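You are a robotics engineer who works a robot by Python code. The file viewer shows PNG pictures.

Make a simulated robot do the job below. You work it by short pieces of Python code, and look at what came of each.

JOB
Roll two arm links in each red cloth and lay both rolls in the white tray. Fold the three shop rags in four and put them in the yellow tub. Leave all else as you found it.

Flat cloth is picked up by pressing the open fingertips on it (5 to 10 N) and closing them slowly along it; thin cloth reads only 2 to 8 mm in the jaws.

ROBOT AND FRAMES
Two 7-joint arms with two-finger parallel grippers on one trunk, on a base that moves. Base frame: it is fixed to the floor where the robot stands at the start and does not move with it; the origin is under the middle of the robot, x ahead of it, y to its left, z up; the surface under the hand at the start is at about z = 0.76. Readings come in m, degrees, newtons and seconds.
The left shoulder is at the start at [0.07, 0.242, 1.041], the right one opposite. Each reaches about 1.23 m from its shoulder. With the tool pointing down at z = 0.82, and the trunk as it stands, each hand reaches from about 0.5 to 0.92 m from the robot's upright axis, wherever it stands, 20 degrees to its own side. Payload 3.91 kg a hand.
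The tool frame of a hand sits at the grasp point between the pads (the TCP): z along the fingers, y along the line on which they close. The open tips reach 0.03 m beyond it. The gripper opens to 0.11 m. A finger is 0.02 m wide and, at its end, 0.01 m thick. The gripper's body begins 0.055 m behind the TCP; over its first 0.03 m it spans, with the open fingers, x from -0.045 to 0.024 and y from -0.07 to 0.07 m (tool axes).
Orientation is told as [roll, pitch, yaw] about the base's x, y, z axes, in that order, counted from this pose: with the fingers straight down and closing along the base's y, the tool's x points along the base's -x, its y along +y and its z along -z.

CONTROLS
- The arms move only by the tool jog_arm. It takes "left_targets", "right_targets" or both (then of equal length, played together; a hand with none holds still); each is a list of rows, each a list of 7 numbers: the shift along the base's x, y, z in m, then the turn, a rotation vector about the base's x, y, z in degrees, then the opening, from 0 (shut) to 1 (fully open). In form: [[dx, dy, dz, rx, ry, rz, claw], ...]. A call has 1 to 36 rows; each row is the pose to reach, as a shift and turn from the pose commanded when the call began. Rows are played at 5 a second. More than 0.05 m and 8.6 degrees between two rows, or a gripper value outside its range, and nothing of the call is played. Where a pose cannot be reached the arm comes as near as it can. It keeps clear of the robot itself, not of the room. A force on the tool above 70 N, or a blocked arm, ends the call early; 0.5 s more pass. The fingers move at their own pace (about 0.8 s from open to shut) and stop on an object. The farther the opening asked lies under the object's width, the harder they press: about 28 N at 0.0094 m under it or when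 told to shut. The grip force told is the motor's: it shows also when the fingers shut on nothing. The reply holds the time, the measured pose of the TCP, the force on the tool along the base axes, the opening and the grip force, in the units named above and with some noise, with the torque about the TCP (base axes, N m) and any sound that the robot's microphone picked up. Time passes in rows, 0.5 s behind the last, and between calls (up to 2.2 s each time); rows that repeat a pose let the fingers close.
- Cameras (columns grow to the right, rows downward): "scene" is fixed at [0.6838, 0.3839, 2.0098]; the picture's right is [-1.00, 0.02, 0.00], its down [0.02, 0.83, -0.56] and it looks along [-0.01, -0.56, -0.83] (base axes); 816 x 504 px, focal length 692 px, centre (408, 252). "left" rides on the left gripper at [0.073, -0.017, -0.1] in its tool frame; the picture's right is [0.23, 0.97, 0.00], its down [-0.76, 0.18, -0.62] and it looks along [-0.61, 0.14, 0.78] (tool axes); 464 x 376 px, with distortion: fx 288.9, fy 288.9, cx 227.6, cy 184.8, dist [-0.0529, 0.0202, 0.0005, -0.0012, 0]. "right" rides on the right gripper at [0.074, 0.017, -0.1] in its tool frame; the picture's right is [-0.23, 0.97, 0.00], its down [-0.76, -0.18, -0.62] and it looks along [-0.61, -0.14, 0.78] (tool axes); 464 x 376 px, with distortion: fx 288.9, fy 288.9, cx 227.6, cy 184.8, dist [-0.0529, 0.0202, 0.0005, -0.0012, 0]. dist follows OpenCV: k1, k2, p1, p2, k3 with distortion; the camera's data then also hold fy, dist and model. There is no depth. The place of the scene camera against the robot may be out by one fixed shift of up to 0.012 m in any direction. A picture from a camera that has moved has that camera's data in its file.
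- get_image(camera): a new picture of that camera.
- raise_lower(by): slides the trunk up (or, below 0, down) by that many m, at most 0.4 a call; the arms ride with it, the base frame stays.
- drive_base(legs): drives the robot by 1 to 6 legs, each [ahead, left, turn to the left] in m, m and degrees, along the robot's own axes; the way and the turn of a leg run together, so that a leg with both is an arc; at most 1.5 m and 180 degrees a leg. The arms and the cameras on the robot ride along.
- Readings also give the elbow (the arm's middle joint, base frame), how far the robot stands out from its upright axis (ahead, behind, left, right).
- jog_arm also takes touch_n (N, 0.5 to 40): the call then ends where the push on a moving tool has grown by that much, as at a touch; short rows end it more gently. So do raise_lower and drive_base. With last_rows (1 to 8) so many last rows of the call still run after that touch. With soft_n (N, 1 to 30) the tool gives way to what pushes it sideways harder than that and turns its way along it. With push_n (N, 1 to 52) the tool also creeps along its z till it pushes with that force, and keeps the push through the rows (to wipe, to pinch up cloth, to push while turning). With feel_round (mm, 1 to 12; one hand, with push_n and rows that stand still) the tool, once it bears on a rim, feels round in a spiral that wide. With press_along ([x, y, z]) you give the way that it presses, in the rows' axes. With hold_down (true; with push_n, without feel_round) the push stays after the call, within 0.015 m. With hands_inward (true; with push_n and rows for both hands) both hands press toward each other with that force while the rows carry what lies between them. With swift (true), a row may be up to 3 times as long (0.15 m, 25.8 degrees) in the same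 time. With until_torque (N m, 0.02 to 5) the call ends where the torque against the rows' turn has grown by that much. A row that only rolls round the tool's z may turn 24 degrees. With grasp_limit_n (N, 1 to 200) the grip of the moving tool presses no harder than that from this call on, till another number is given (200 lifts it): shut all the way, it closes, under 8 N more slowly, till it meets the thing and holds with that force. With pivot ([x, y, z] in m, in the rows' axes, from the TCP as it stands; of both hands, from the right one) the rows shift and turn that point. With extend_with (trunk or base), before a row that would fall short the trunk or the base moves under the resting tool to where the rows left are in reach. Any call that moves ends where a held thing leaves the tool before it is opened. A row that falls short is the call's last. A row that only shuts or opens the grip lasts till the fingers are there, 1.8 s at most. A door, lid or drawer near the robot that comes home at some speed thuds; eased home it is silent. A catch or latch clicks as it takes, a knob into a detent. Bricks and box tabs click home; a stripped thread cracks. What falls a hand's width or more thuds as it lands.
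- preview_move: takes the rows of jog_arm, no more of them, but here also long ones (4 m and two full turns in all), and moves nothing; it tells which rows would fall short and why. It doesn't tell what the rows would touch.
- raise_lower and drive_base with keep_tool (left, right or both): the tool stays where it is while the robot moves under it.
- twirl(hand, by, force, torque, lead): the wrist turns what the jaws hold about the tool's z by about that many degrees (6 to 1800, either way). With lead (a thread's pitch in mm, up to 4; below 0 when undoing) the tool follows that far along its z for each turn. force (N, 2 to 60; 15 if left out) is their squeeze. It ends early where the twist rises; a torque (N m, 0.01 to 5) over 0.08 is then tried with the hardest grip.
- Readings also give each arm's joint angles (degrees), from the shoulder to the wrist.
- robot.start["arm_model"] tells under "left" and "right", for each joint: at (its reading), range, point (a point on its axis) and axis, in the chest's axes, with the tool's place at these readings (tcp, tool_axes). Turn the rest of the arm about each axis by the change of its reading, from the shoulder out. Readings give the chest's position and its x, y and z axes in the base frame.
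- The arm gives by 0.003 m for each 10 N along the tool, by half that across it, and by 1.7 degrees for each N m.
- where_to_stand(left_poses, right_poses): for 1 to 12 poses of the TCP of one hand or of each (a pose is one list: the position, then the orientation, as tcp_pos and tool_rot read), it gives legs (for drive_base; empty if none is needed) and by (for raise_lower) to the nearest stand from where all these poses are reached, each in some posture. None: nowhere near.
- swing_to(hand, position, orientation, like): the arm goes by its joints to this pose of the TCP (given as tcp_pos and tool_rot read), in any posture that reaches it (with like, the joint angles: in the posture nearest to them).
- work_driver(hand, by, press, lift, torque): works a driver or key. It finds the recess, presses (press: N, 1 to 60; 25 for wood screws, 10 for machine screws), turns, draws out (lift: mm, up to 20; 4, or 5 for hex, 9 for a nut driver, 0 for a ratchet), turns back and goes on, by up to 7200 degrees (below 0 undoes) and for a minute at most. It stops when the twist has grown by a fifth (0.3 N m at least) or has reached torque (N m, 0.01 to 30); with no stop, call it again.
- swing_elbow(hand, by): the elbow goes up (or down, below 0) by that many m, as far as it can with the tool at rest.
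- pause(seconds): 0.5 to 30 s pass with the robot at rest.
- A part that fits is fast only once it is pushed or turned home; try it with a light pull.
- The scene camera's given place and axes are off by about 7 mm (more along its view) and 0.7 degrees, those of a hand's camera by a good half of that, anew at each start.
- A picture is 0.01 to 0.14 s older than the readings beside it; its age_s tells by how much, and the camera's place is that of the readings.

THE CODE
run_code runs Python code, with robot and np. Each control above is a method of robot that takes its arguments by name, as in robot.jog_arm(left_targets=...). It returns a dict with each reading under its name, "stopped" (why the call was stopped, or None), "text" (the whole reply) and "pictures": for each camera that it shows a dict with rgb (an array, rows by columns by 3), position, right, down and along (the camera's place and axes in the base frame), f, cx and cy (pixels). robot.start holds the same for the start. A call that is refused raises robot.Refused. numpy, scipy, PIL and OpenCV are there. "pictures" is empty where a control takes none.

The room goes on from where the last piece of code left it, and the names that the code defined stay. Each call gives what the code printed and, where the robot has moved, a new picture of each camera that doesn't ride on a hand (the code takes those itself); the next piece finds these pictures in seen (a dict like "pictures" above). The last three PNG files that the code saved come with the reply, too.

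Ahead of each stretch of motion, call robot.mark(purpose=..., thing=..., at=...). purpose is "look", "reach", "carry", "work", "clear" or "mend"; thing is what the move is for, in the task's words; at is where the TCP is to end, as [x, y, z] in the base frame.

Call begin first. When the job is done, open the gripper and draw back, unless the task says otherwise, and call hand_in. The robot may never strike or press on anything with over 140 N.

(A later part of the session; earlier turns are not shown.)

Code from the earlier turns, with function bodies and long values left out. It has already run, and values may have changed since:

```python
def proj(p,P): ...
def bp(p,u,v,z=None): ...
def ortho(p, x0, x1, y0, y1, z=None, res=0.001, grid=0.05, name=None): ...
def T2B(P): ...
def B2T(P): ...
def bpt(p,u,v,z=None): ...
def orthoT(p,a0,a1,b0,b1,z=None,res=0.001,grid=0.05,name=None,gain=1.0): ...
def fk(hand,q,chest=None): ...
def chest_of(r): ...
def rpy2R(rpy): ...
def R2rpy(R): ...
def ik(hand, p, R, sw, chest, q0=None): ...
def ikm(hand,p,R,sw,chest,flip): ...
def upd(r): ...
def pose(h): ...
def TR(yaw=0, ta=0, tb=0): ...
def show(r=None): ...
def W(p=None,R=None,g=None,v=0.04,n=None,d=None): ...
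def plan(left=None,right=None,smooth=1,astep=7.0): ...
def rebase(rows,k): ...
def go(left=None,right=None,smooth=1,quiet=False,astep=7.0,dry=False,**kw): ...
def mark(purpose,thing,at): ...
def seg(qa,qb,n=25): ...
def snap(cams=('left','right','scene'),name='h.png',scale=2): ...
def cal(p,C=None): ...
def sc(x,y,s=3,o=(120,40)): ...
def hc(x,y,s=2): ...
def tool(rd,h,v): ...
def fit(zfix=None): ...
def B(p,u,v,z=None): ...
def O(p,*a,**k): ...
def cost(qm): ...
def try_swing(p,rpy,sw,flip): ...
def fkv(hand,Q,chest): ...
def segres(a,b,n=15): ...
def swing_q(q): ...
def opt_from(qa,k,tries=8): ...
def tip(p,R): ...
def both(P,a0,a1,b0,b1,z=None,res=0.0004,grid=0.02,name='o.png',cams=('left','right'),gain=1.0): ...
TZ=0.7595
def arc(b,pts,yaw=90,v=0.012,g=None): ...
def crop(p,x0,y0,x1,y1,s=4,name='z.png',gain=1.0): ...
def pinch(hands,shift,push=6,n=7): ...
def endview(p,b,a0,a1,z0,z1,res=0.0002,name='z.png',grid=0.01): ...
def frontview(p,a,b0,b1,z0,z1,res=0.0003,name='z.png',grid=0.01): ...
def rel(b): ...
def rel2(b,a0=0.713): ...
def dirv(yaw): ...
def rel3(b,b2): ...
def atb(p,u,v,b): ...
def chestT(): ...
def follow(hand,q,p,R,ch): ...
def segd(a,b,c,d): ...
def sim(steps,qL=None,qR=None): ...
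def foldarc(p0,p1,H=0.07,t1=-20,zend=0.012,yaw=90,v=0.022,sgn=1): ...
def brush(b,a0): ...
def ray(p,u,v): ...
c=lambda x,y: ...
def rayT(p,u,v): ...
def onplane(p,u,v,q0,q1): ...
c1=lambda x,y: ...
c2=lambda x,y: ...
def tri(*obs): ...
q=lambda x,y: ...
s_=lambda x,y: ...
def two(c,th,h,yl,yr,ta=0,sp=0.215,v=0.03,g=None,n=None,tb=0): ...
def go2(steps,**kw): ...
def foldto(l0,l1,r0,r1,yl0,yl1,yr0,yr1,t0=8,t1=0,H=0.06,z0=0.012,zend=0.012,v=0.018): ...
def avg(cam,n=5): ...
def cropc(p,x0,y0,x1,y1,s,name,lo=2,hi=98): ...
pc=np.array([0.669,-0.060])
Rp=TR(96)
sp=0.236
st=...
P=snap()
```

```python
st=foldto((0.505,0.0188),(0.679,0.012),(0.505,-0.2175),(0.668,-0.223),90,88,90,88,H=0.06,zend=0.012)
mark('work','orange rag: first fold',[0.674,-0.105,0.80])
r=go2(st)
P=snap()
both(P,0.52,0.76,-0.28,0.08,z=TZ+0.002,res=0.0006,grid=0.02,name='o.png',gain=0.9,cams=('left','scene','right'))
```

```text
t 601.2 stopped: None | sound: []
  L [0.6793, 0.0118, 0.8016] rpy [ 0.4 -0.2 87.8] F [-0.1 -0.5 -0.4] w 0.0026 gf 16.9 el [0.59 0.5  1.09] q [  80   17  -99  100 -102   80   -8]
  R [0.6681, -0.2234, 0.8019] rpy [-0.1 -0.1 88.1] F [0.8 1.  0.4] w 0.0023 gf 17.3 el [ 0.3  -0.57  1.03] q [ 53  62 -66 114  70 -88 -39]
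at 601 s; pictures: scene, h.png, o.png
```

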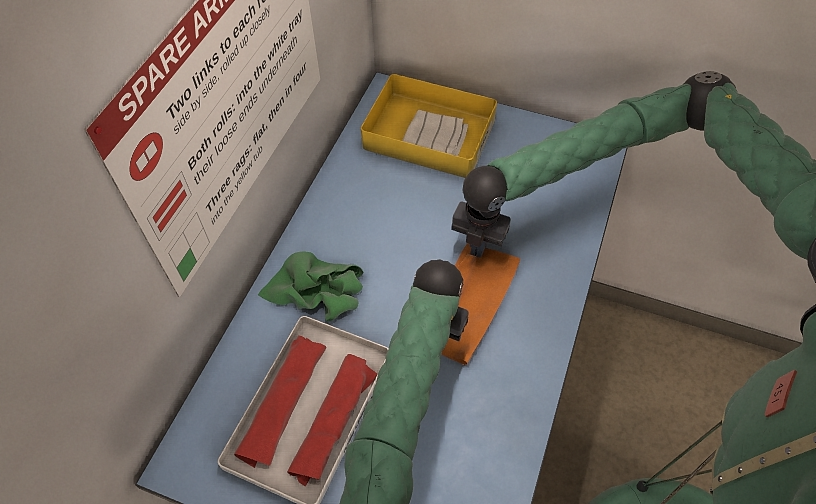

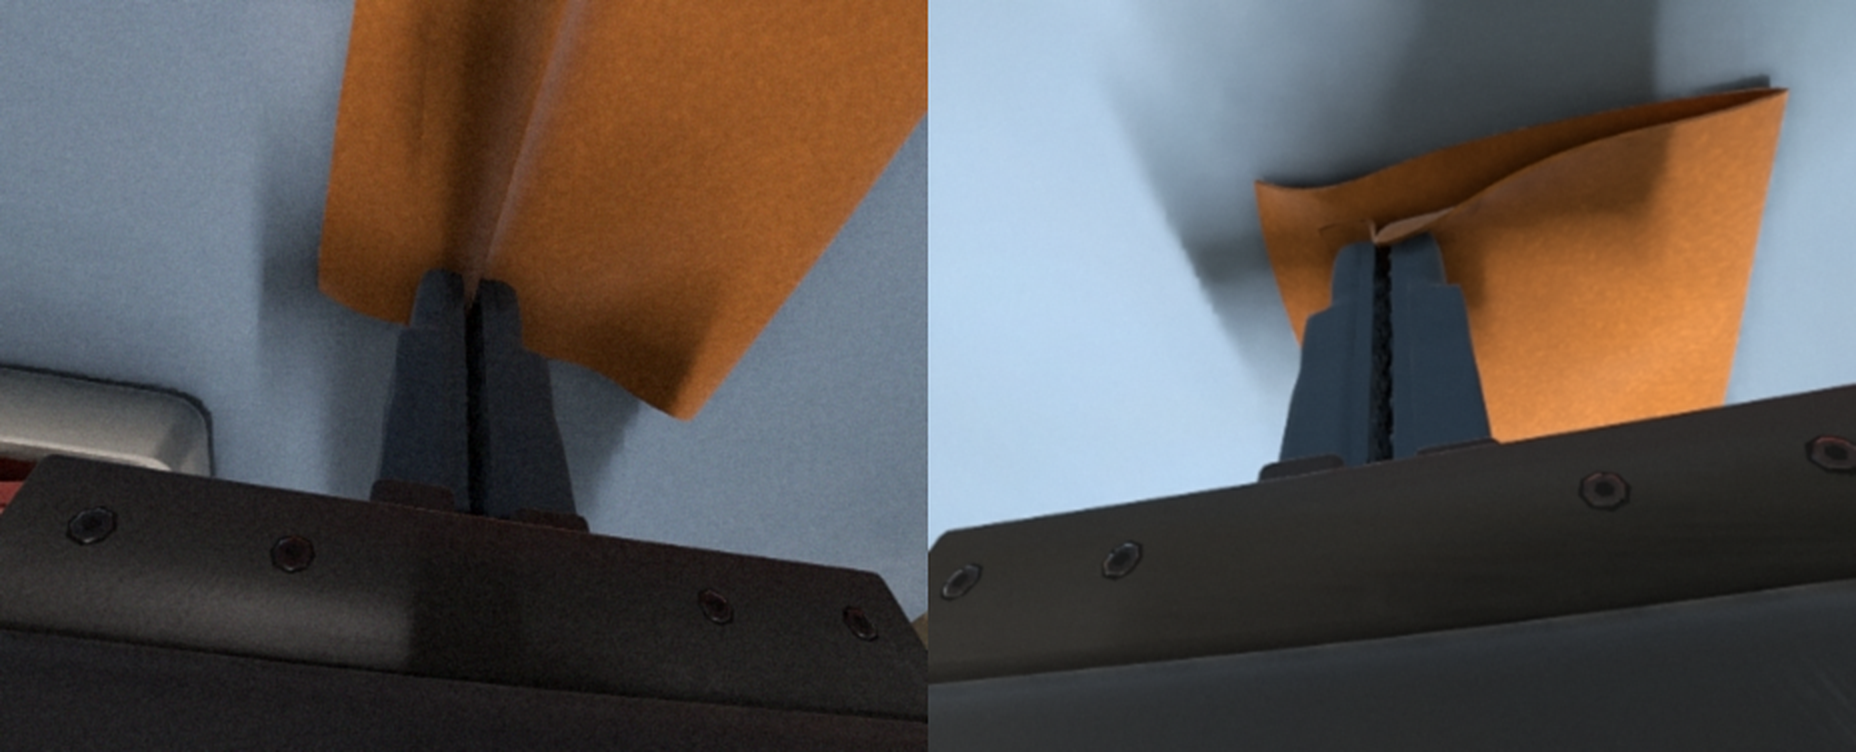

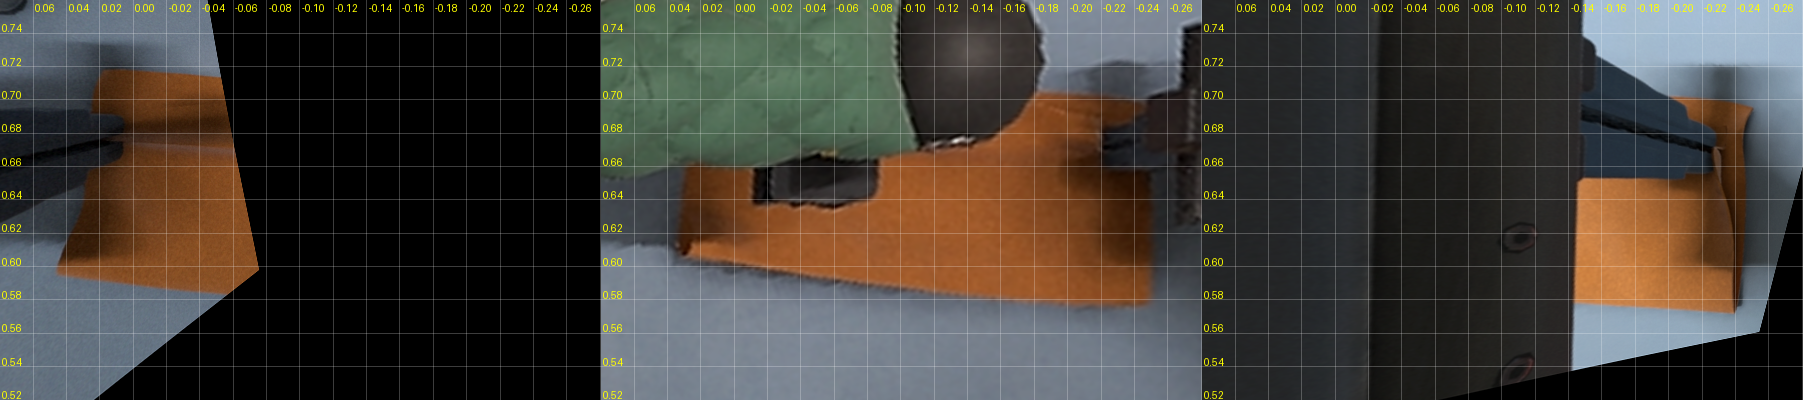

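```python
RL=TR(88); u=dirv(88)
r=go(left=[W([0.679,0.012,0.7948],RL,v=0.004)],right=[W([0.668,-0.2235,0.7948],RL,v=0.004)],quiet=True)
r=go(left=[W(n=3),W(d=0.015*u,g=0.034,n=8),W(n=1)],right=[W(n=3),W(d=0.013*u,g=0.030,n=8),W(n=1)],smooth=0,push_n=3)
P0=snap(('left','right'),name='h2.png')
mark('clear','orange rag: let go of the first fold',[0.68,-0.10,0.86])
r=go(left=[W(d=[0,0,0.015],v=0.008),W(d=[-0.01,0,0.05],v=0.025)],right=[W(d=[0,0,0.015],v=0.008),W(d=[-0.01,0,0.05],v=0.025)])
P=snap()
both(P,0.52,0.76,-0.28,0.08,z=TZ+0.002,res=0.0006,grid=0.02,name='o.png',gain=0.9,cams=('left','scene','right'))
```

```text
t 604.9 stopped: None | sound: []
  L [0.6935, 0.0113, 0.7933] rpy [ 0.  -0.1 88. ] F [-1.5  0.   3.8] w 0.0333 gf 0.0 el [0.59 0.5  1.09] q [  80   17  -99   98 -102   80   -9]
  R [0.6808, -0.2234, 0.7934] rpy [ 0.4  0.3 87.6] F [0.1 0.1 3.3] w 0.03 gf 0.1 el [ 0.31 -0.57  1.02] q [ 53  61 -66 112  70 -88 -40]
t 606.7 stopped: None | sound: []
  L [0.6842, 0.0109, 0.8572] rpy [ 0.  -0.1 88. ] F [ 0.   0.  -0.7] w 0.0337 gf 0.0 el [0.59 0.5  1.12] q [ 83  18 -96 101 -99  83  -7]
  R [0.6711, -0.2238, 0.8579] rpy [ 0.4  0.3 87.6] F [ 0.9  0.6 -0.2] w 0.03 gf 0.0 el [ 0.31 -0.57  1.05] q [ 56  62 -64 116  74 -93 -38]
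at 607 s; pictures: scene, h2.png, h.png, o.png
```

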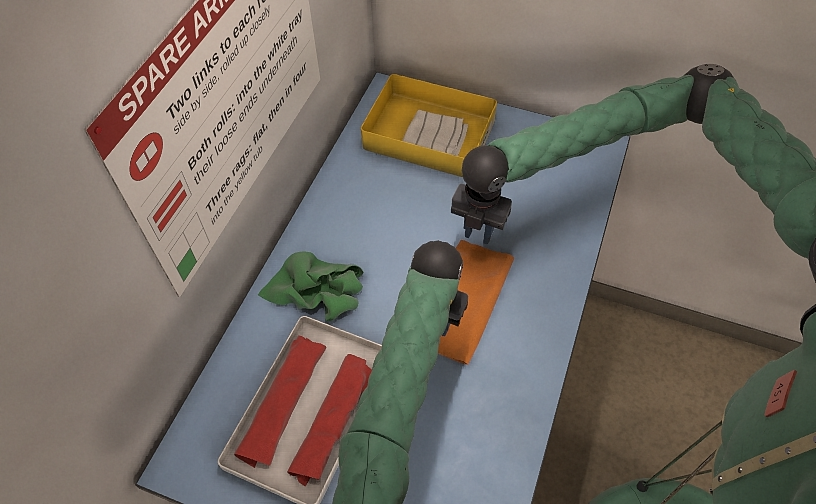

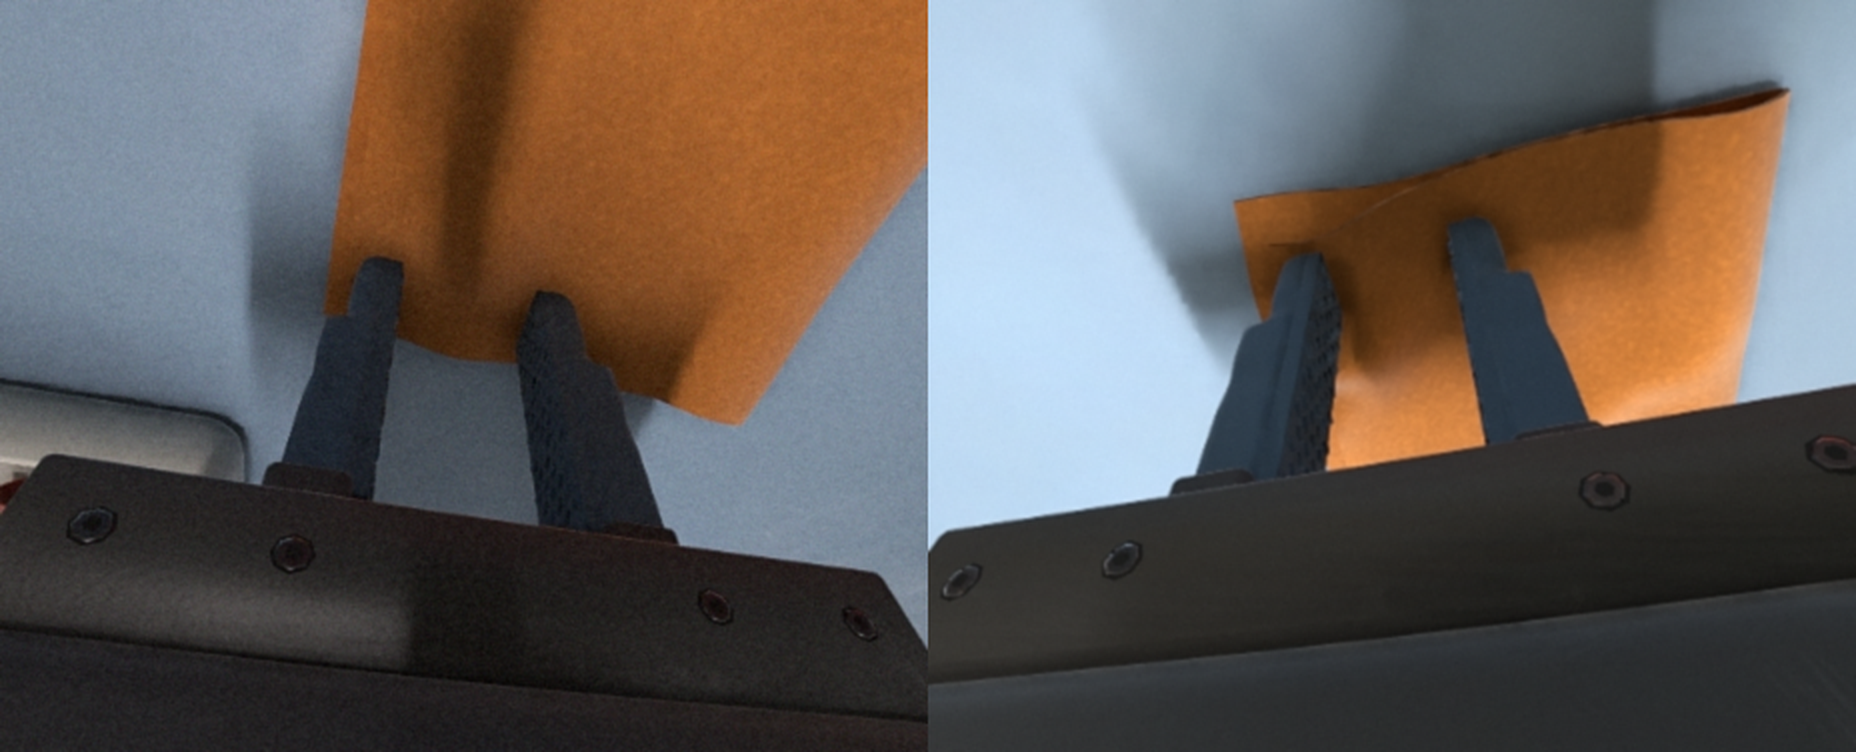

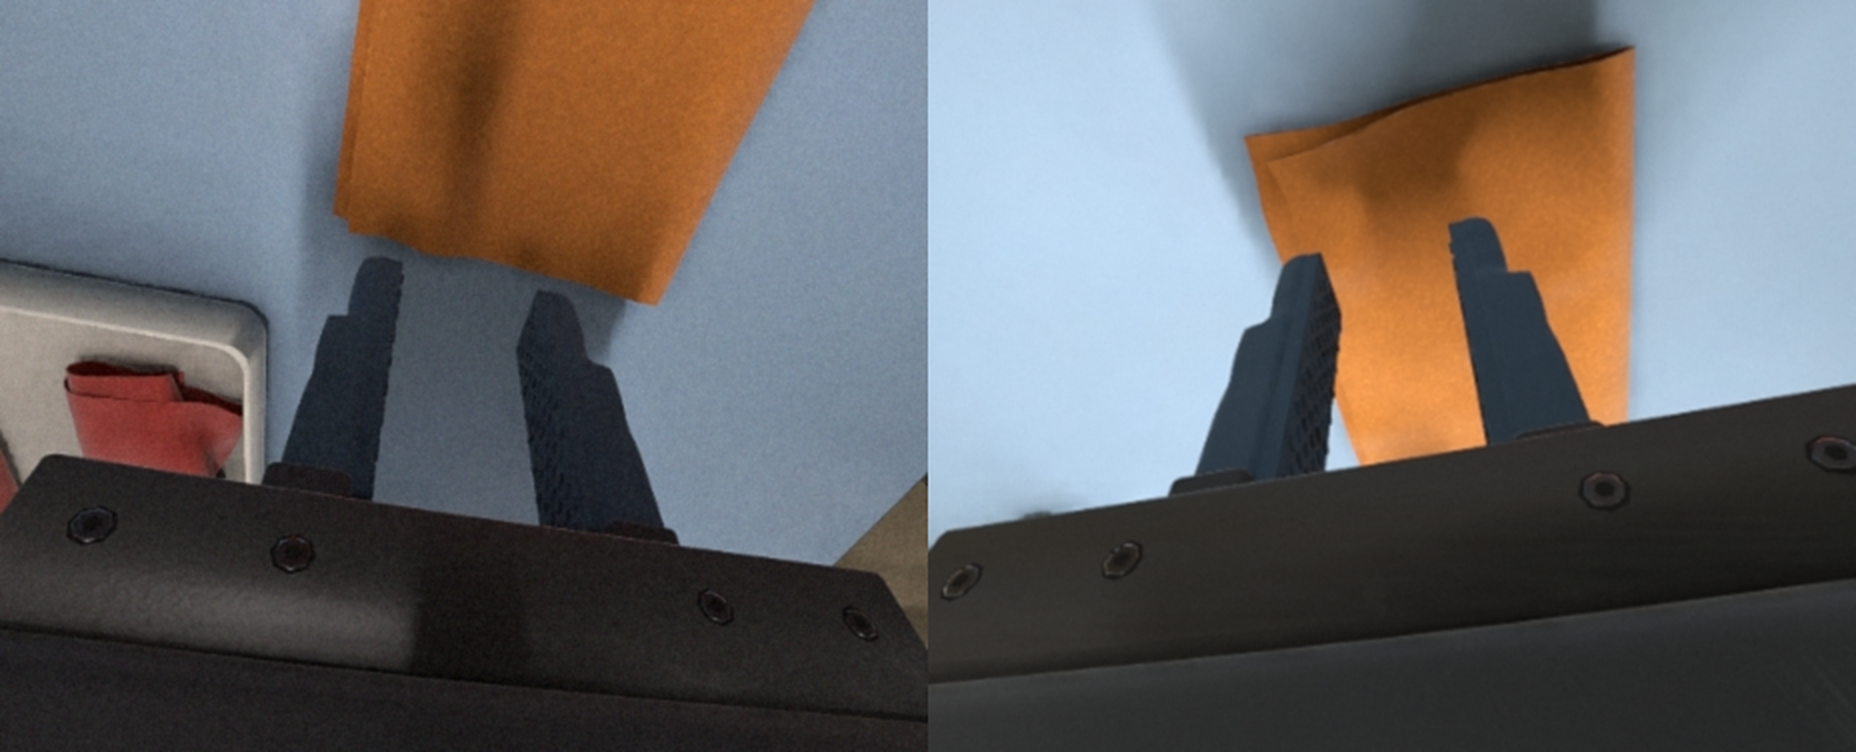

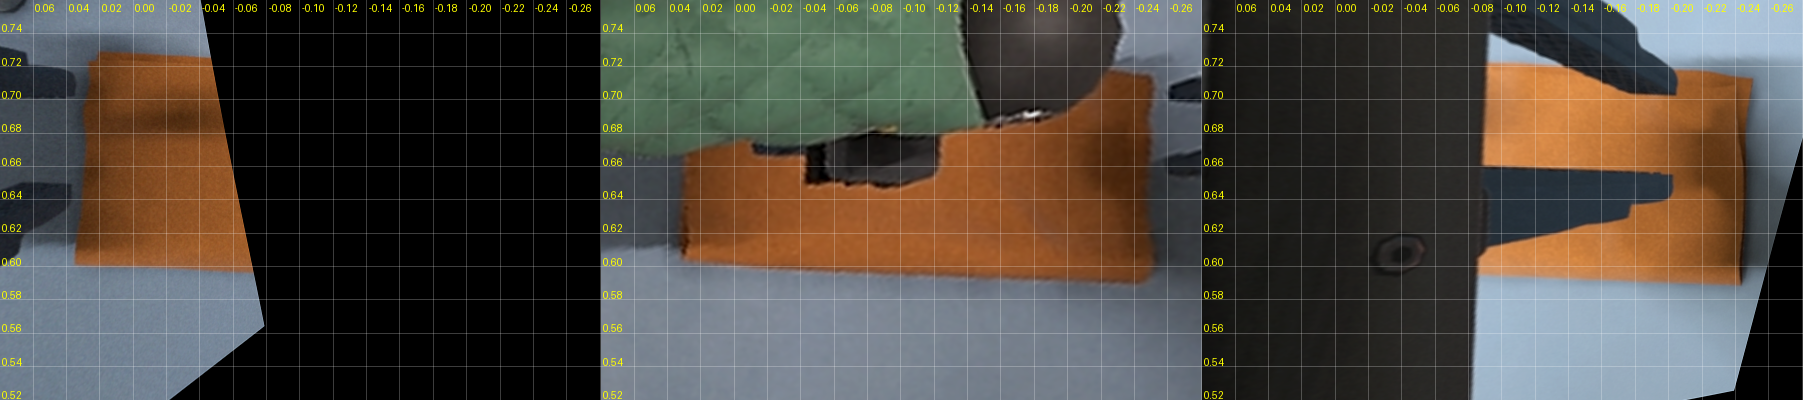

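```python
Ry=TR(-2.7)
mark('reach','orange rag: midline of the strip',[0.667,-0.110,0.795])
r=go(left=[W([0.76,0.04,0.91],TR(110),v=0.025),W([0.86,0.01,0.92],TR(140),v=0.025),W()],right=[W([0.668,-0.16,0.85],TR(42),g=0.045,v=0.02),W([0.667,-0.1105,0.82],Ry,g=0.05,v=0.02),W([0.667,-0.1105,0.7948],v=0.008)],quiet=True)
P0=snap(('left','right'),name='h2.png')
mark('work','orange rag: pinch up the midline',[0.667,-0.110,0.792])
n=10
r=go(right=[W(n=3),W(g=0.0,n=n),W(n=3)],smooth=0,push_n=8,grasp_limit_n=60)
P=snap(('left','right','scene'))
crop(P['scene'],400,225,550,380,s=7,name='z.png')
```

```text
t 616.3 stopped: None | sound: []
  L [0.8594, 0.0106, 0.9203] rpy [  0.    0.3 140.1] F [ 0.2  0.1 -0.4] w 0.0337 gf 0.0 el [0.6  0.45 1.15] q [ 85  12 -91  77 -95  87  25]
  R [0.6669, -0.1107, 0.7925] rpy [ 0.2 -0.1 -2.5] F [0.8 0.9 8.5] w 0.004 gf 28.1 el [ 0.35 -0.51  0.95] q [ 48  50 -60 115  64 -96  59]
at 616 s; pictures: scene, h2.png, h.png, z.png
```

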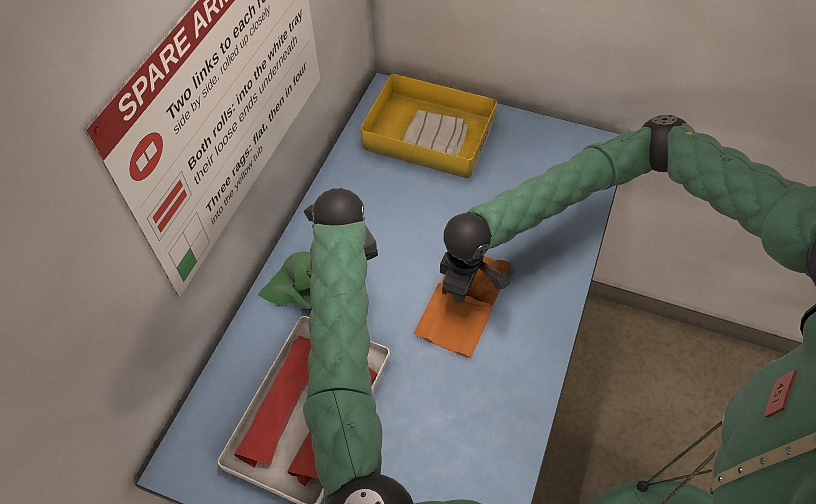

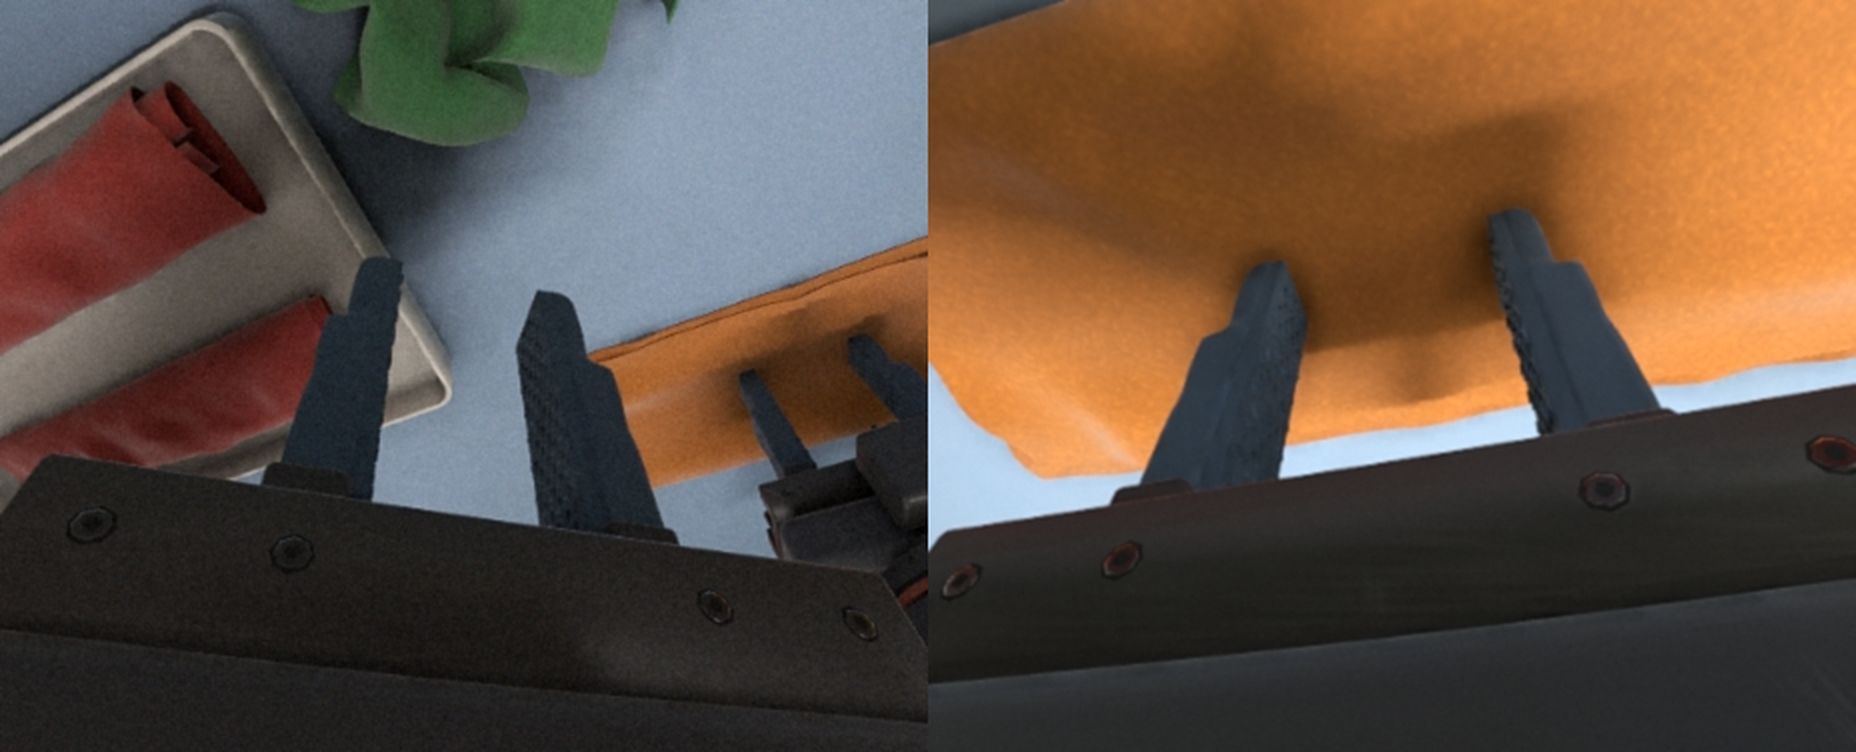

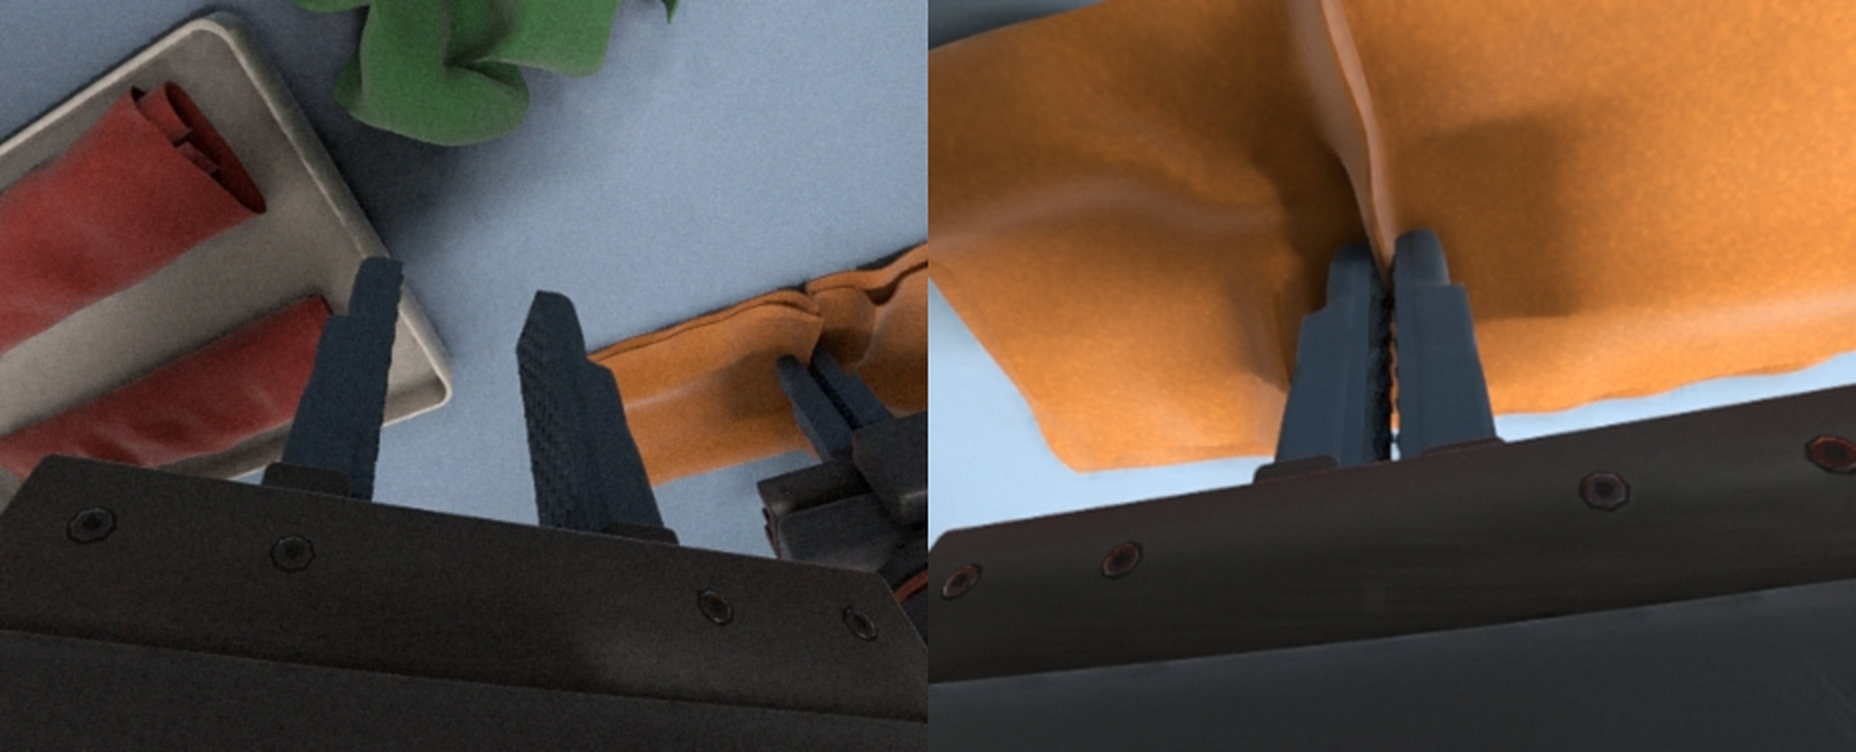

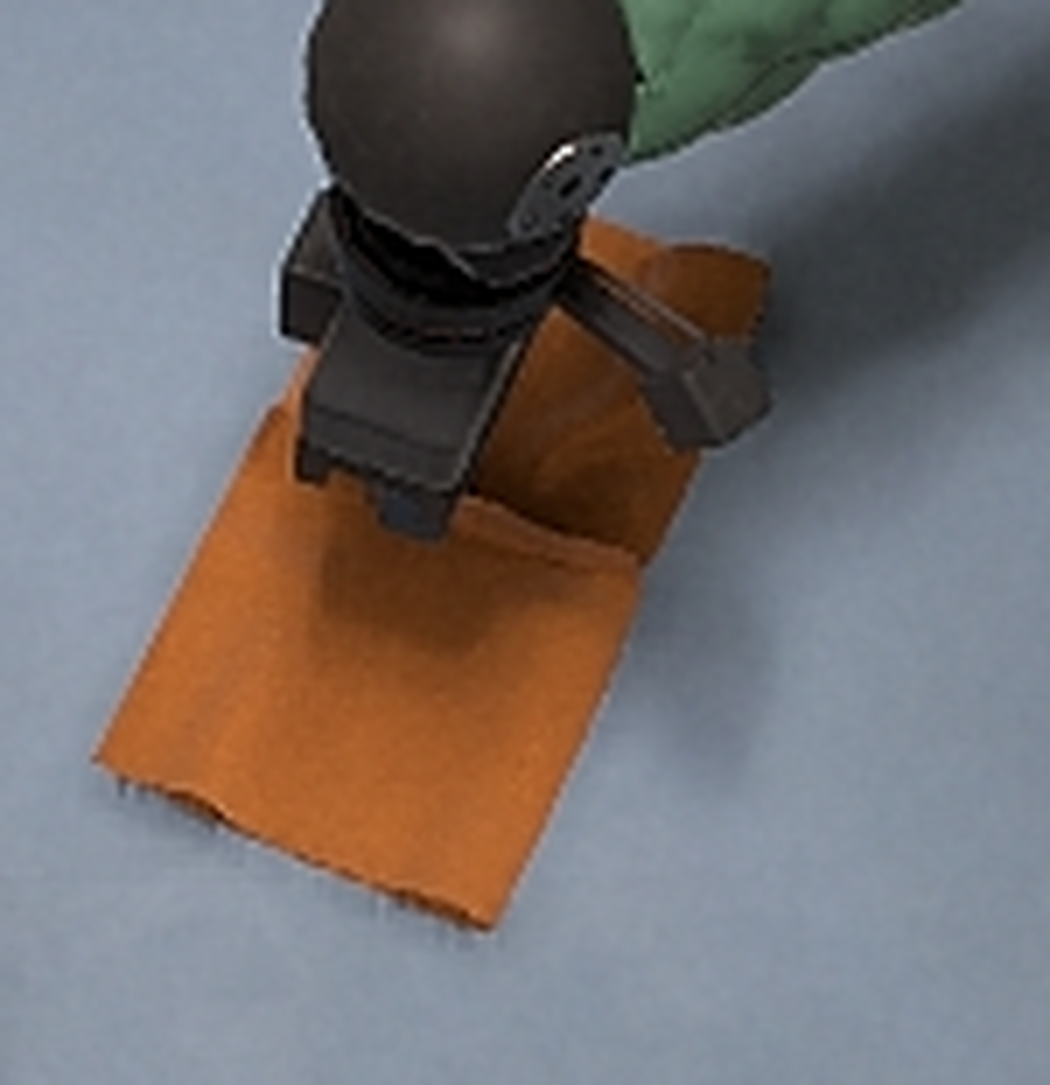

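```python
mark('carry','orange rag to the yellow tub',[0.91,-0.525,0.815])
r=go(right=[W([0.667,-0.1105,0.83],v=0.012),W([0.667,-0.115,0.875],v=0.018)])
P=snap(('left','right','scene'))
crop(P['scene'],400,205,550,360,s=7,name='z.png')
```

```text
t 618.4 stopped: None | sound: []
  L [0.8596, 0.0105, 0.9201] rpy [  0.    0.3 140.1] F [-0.1  0.2 -0.5] w 0.0337 gf 0.0 el [0.6  0.45 1.15] q [ 85  12 -91  77 -95  87  25]
  R [0.6674, -0.1148, 0.8716] rpy [ 0.1  0.  -2.3] F [1.  0.5 0.2] w 0.004 gf 28.0 el [ 0.37 -0.51  0.98] q [  52   51  -57  118   70 -102   60]
at 618 s; pictures: scene, h.png, z.png
```

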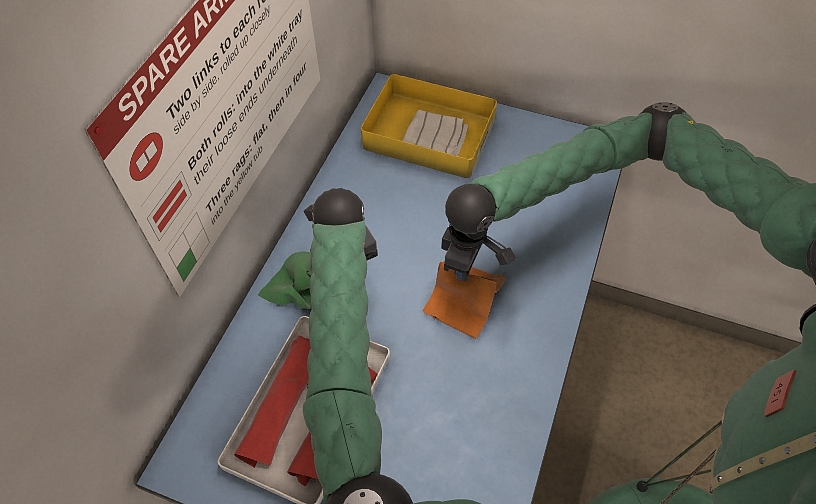

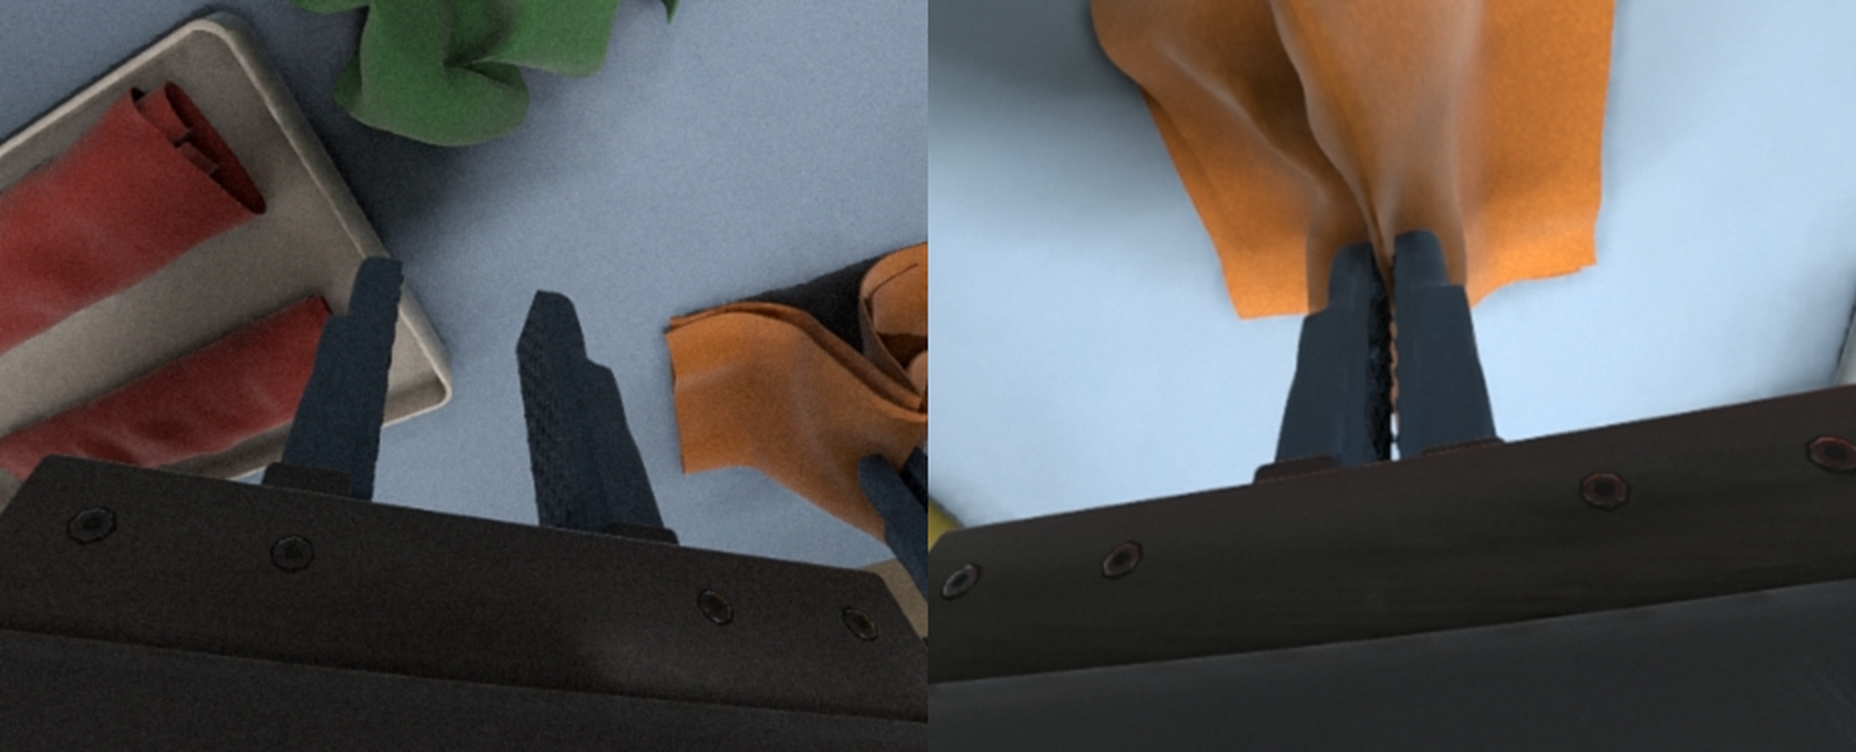

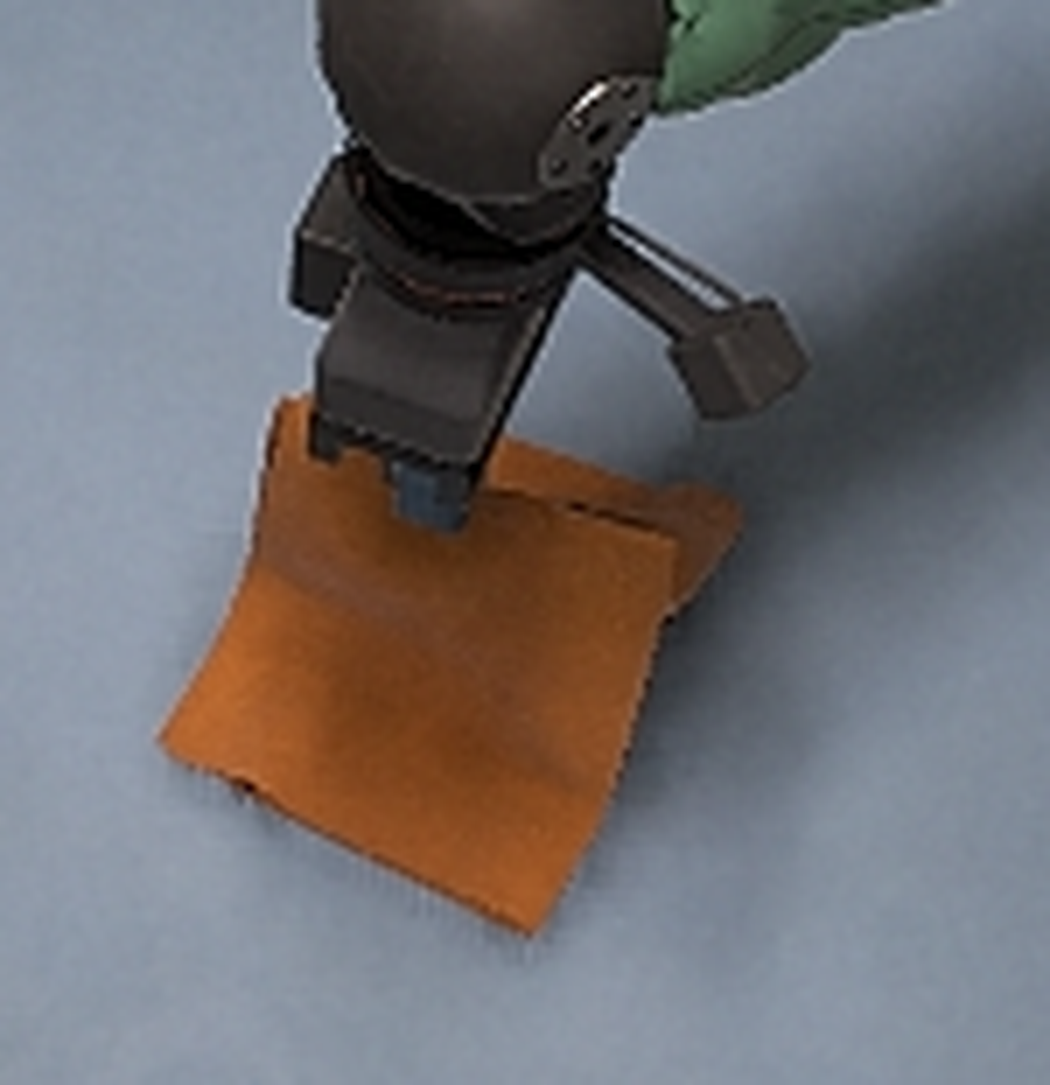

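```python
r=go(right=[W([0.667,-0.135,0.935],TR(3),v=0.022),W([0.665,-0.31,0.95],TR(45),v=0.03),W([0.685,-0.51,0.945],TR(90),v=0.03)])
P=snap(('right','scene'))
crop(P['scene'],400,40,620,220,s=5,name='z.png')
```

```text
t 622.5 stopped: None | sound: []
  L [0.8596, 0.0107, 0.9206] rpy [  0.    0.3 140.1] F [ 0.2 -0.  -0.6] w 0.0337 gf 0.0 el [0.6  0.45 1.15] q [ 85  12 -91  77 -95  87  25]
  R [0.6848, -0.5101, 0.9456] rpy [-0.1 -0.1 89.6] F [1.  0.6 0.6] w 0.0036 gf 27.6 el [ 0.19 -0.63  1.13] q [ 53  79 -52 100  83 -92 -70]
at 623 s; pictures: scene, h.png, z.png
```

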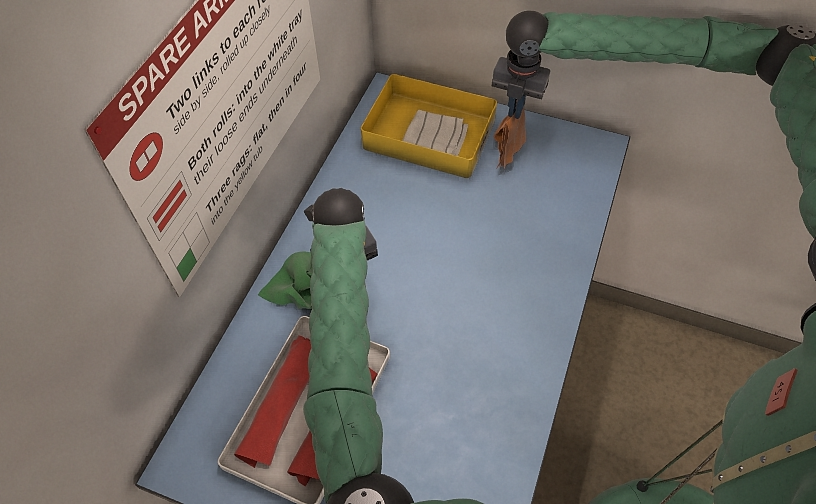

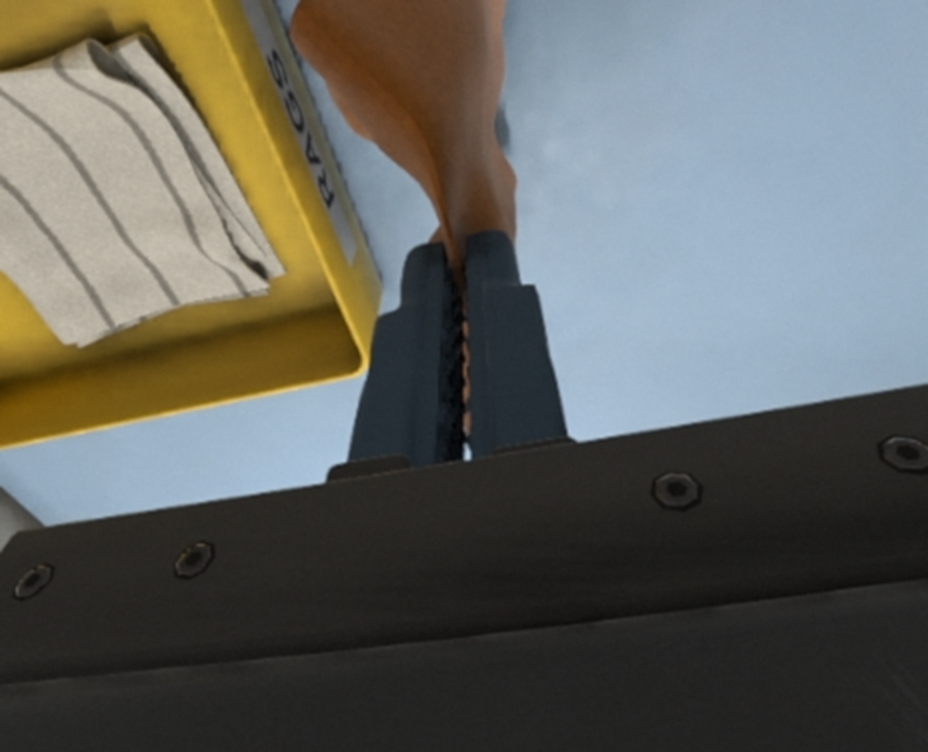

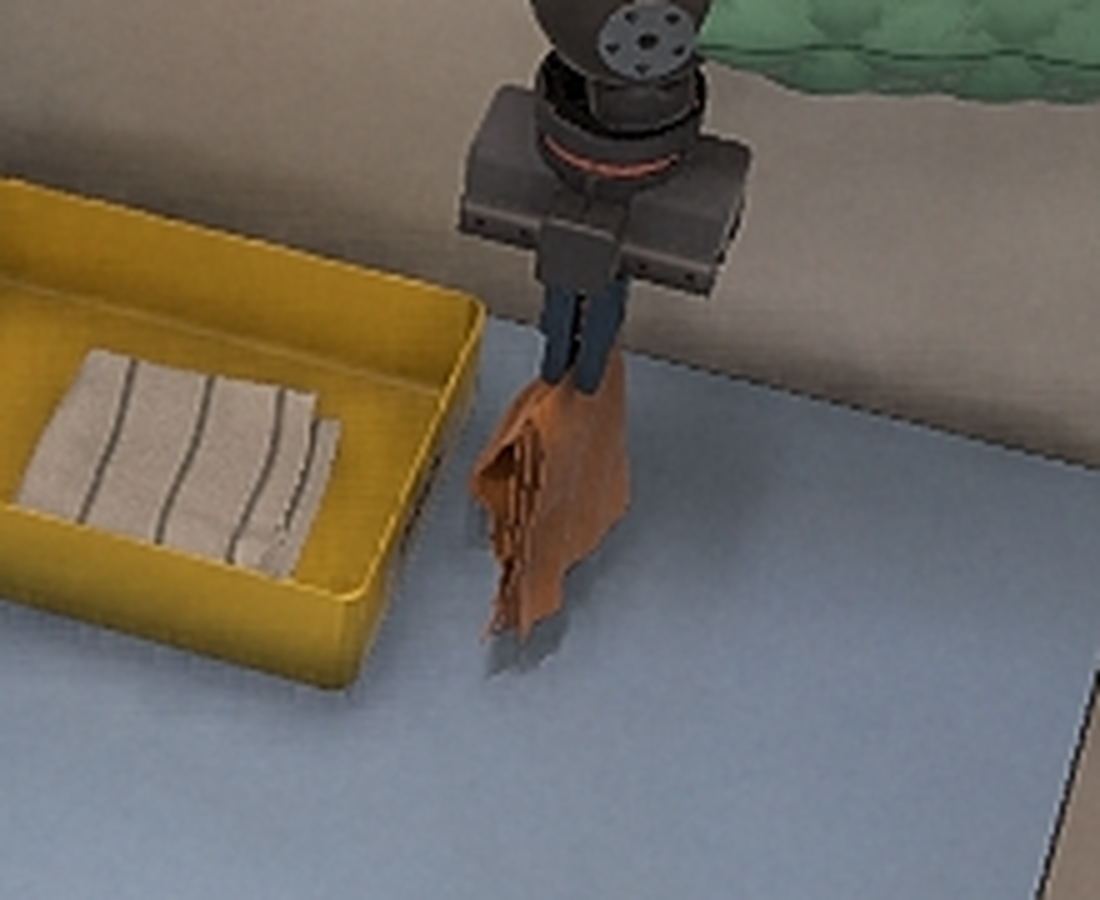

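```python
ws=arc(-0.51,[(0.75,0.138,0),(0.81,0.116,-5),(0.862,0.088,-10),(0.895,0.062,-15),(0.914,0.04,-18),(0.920,0.029,-19)],v=0.014)
go(right=ws,dry=True)
r=go(right=ws)
P=snap(('right','scene'))
crop(P['scene'],340,20,540,200,s=5,name='z.png')
```

```text
24 rows; every row is in reach
t 628.4 stopped: None | sound: []
  L [0.8594, 0.0103, 0.9202] rpy [  0.    0.3 140.1] F [ 0.2  0.2 -0.4] w 0.0337 gf 0.0 el [0.6  0.45 1.15] q [ 85  12 -91  77 -95  87  26]
  R [0.9293, -0.5101, 0.8161] rpy [19.   0.  90.3] F [0.9 0.7 0.6] w 0.0036 gf 28.2 el [ 0.49 -0.43  1.06] q [  70   39  -62   38   67 -105  -95]
at 628 s; pictures: scene, h.png, z.png
```

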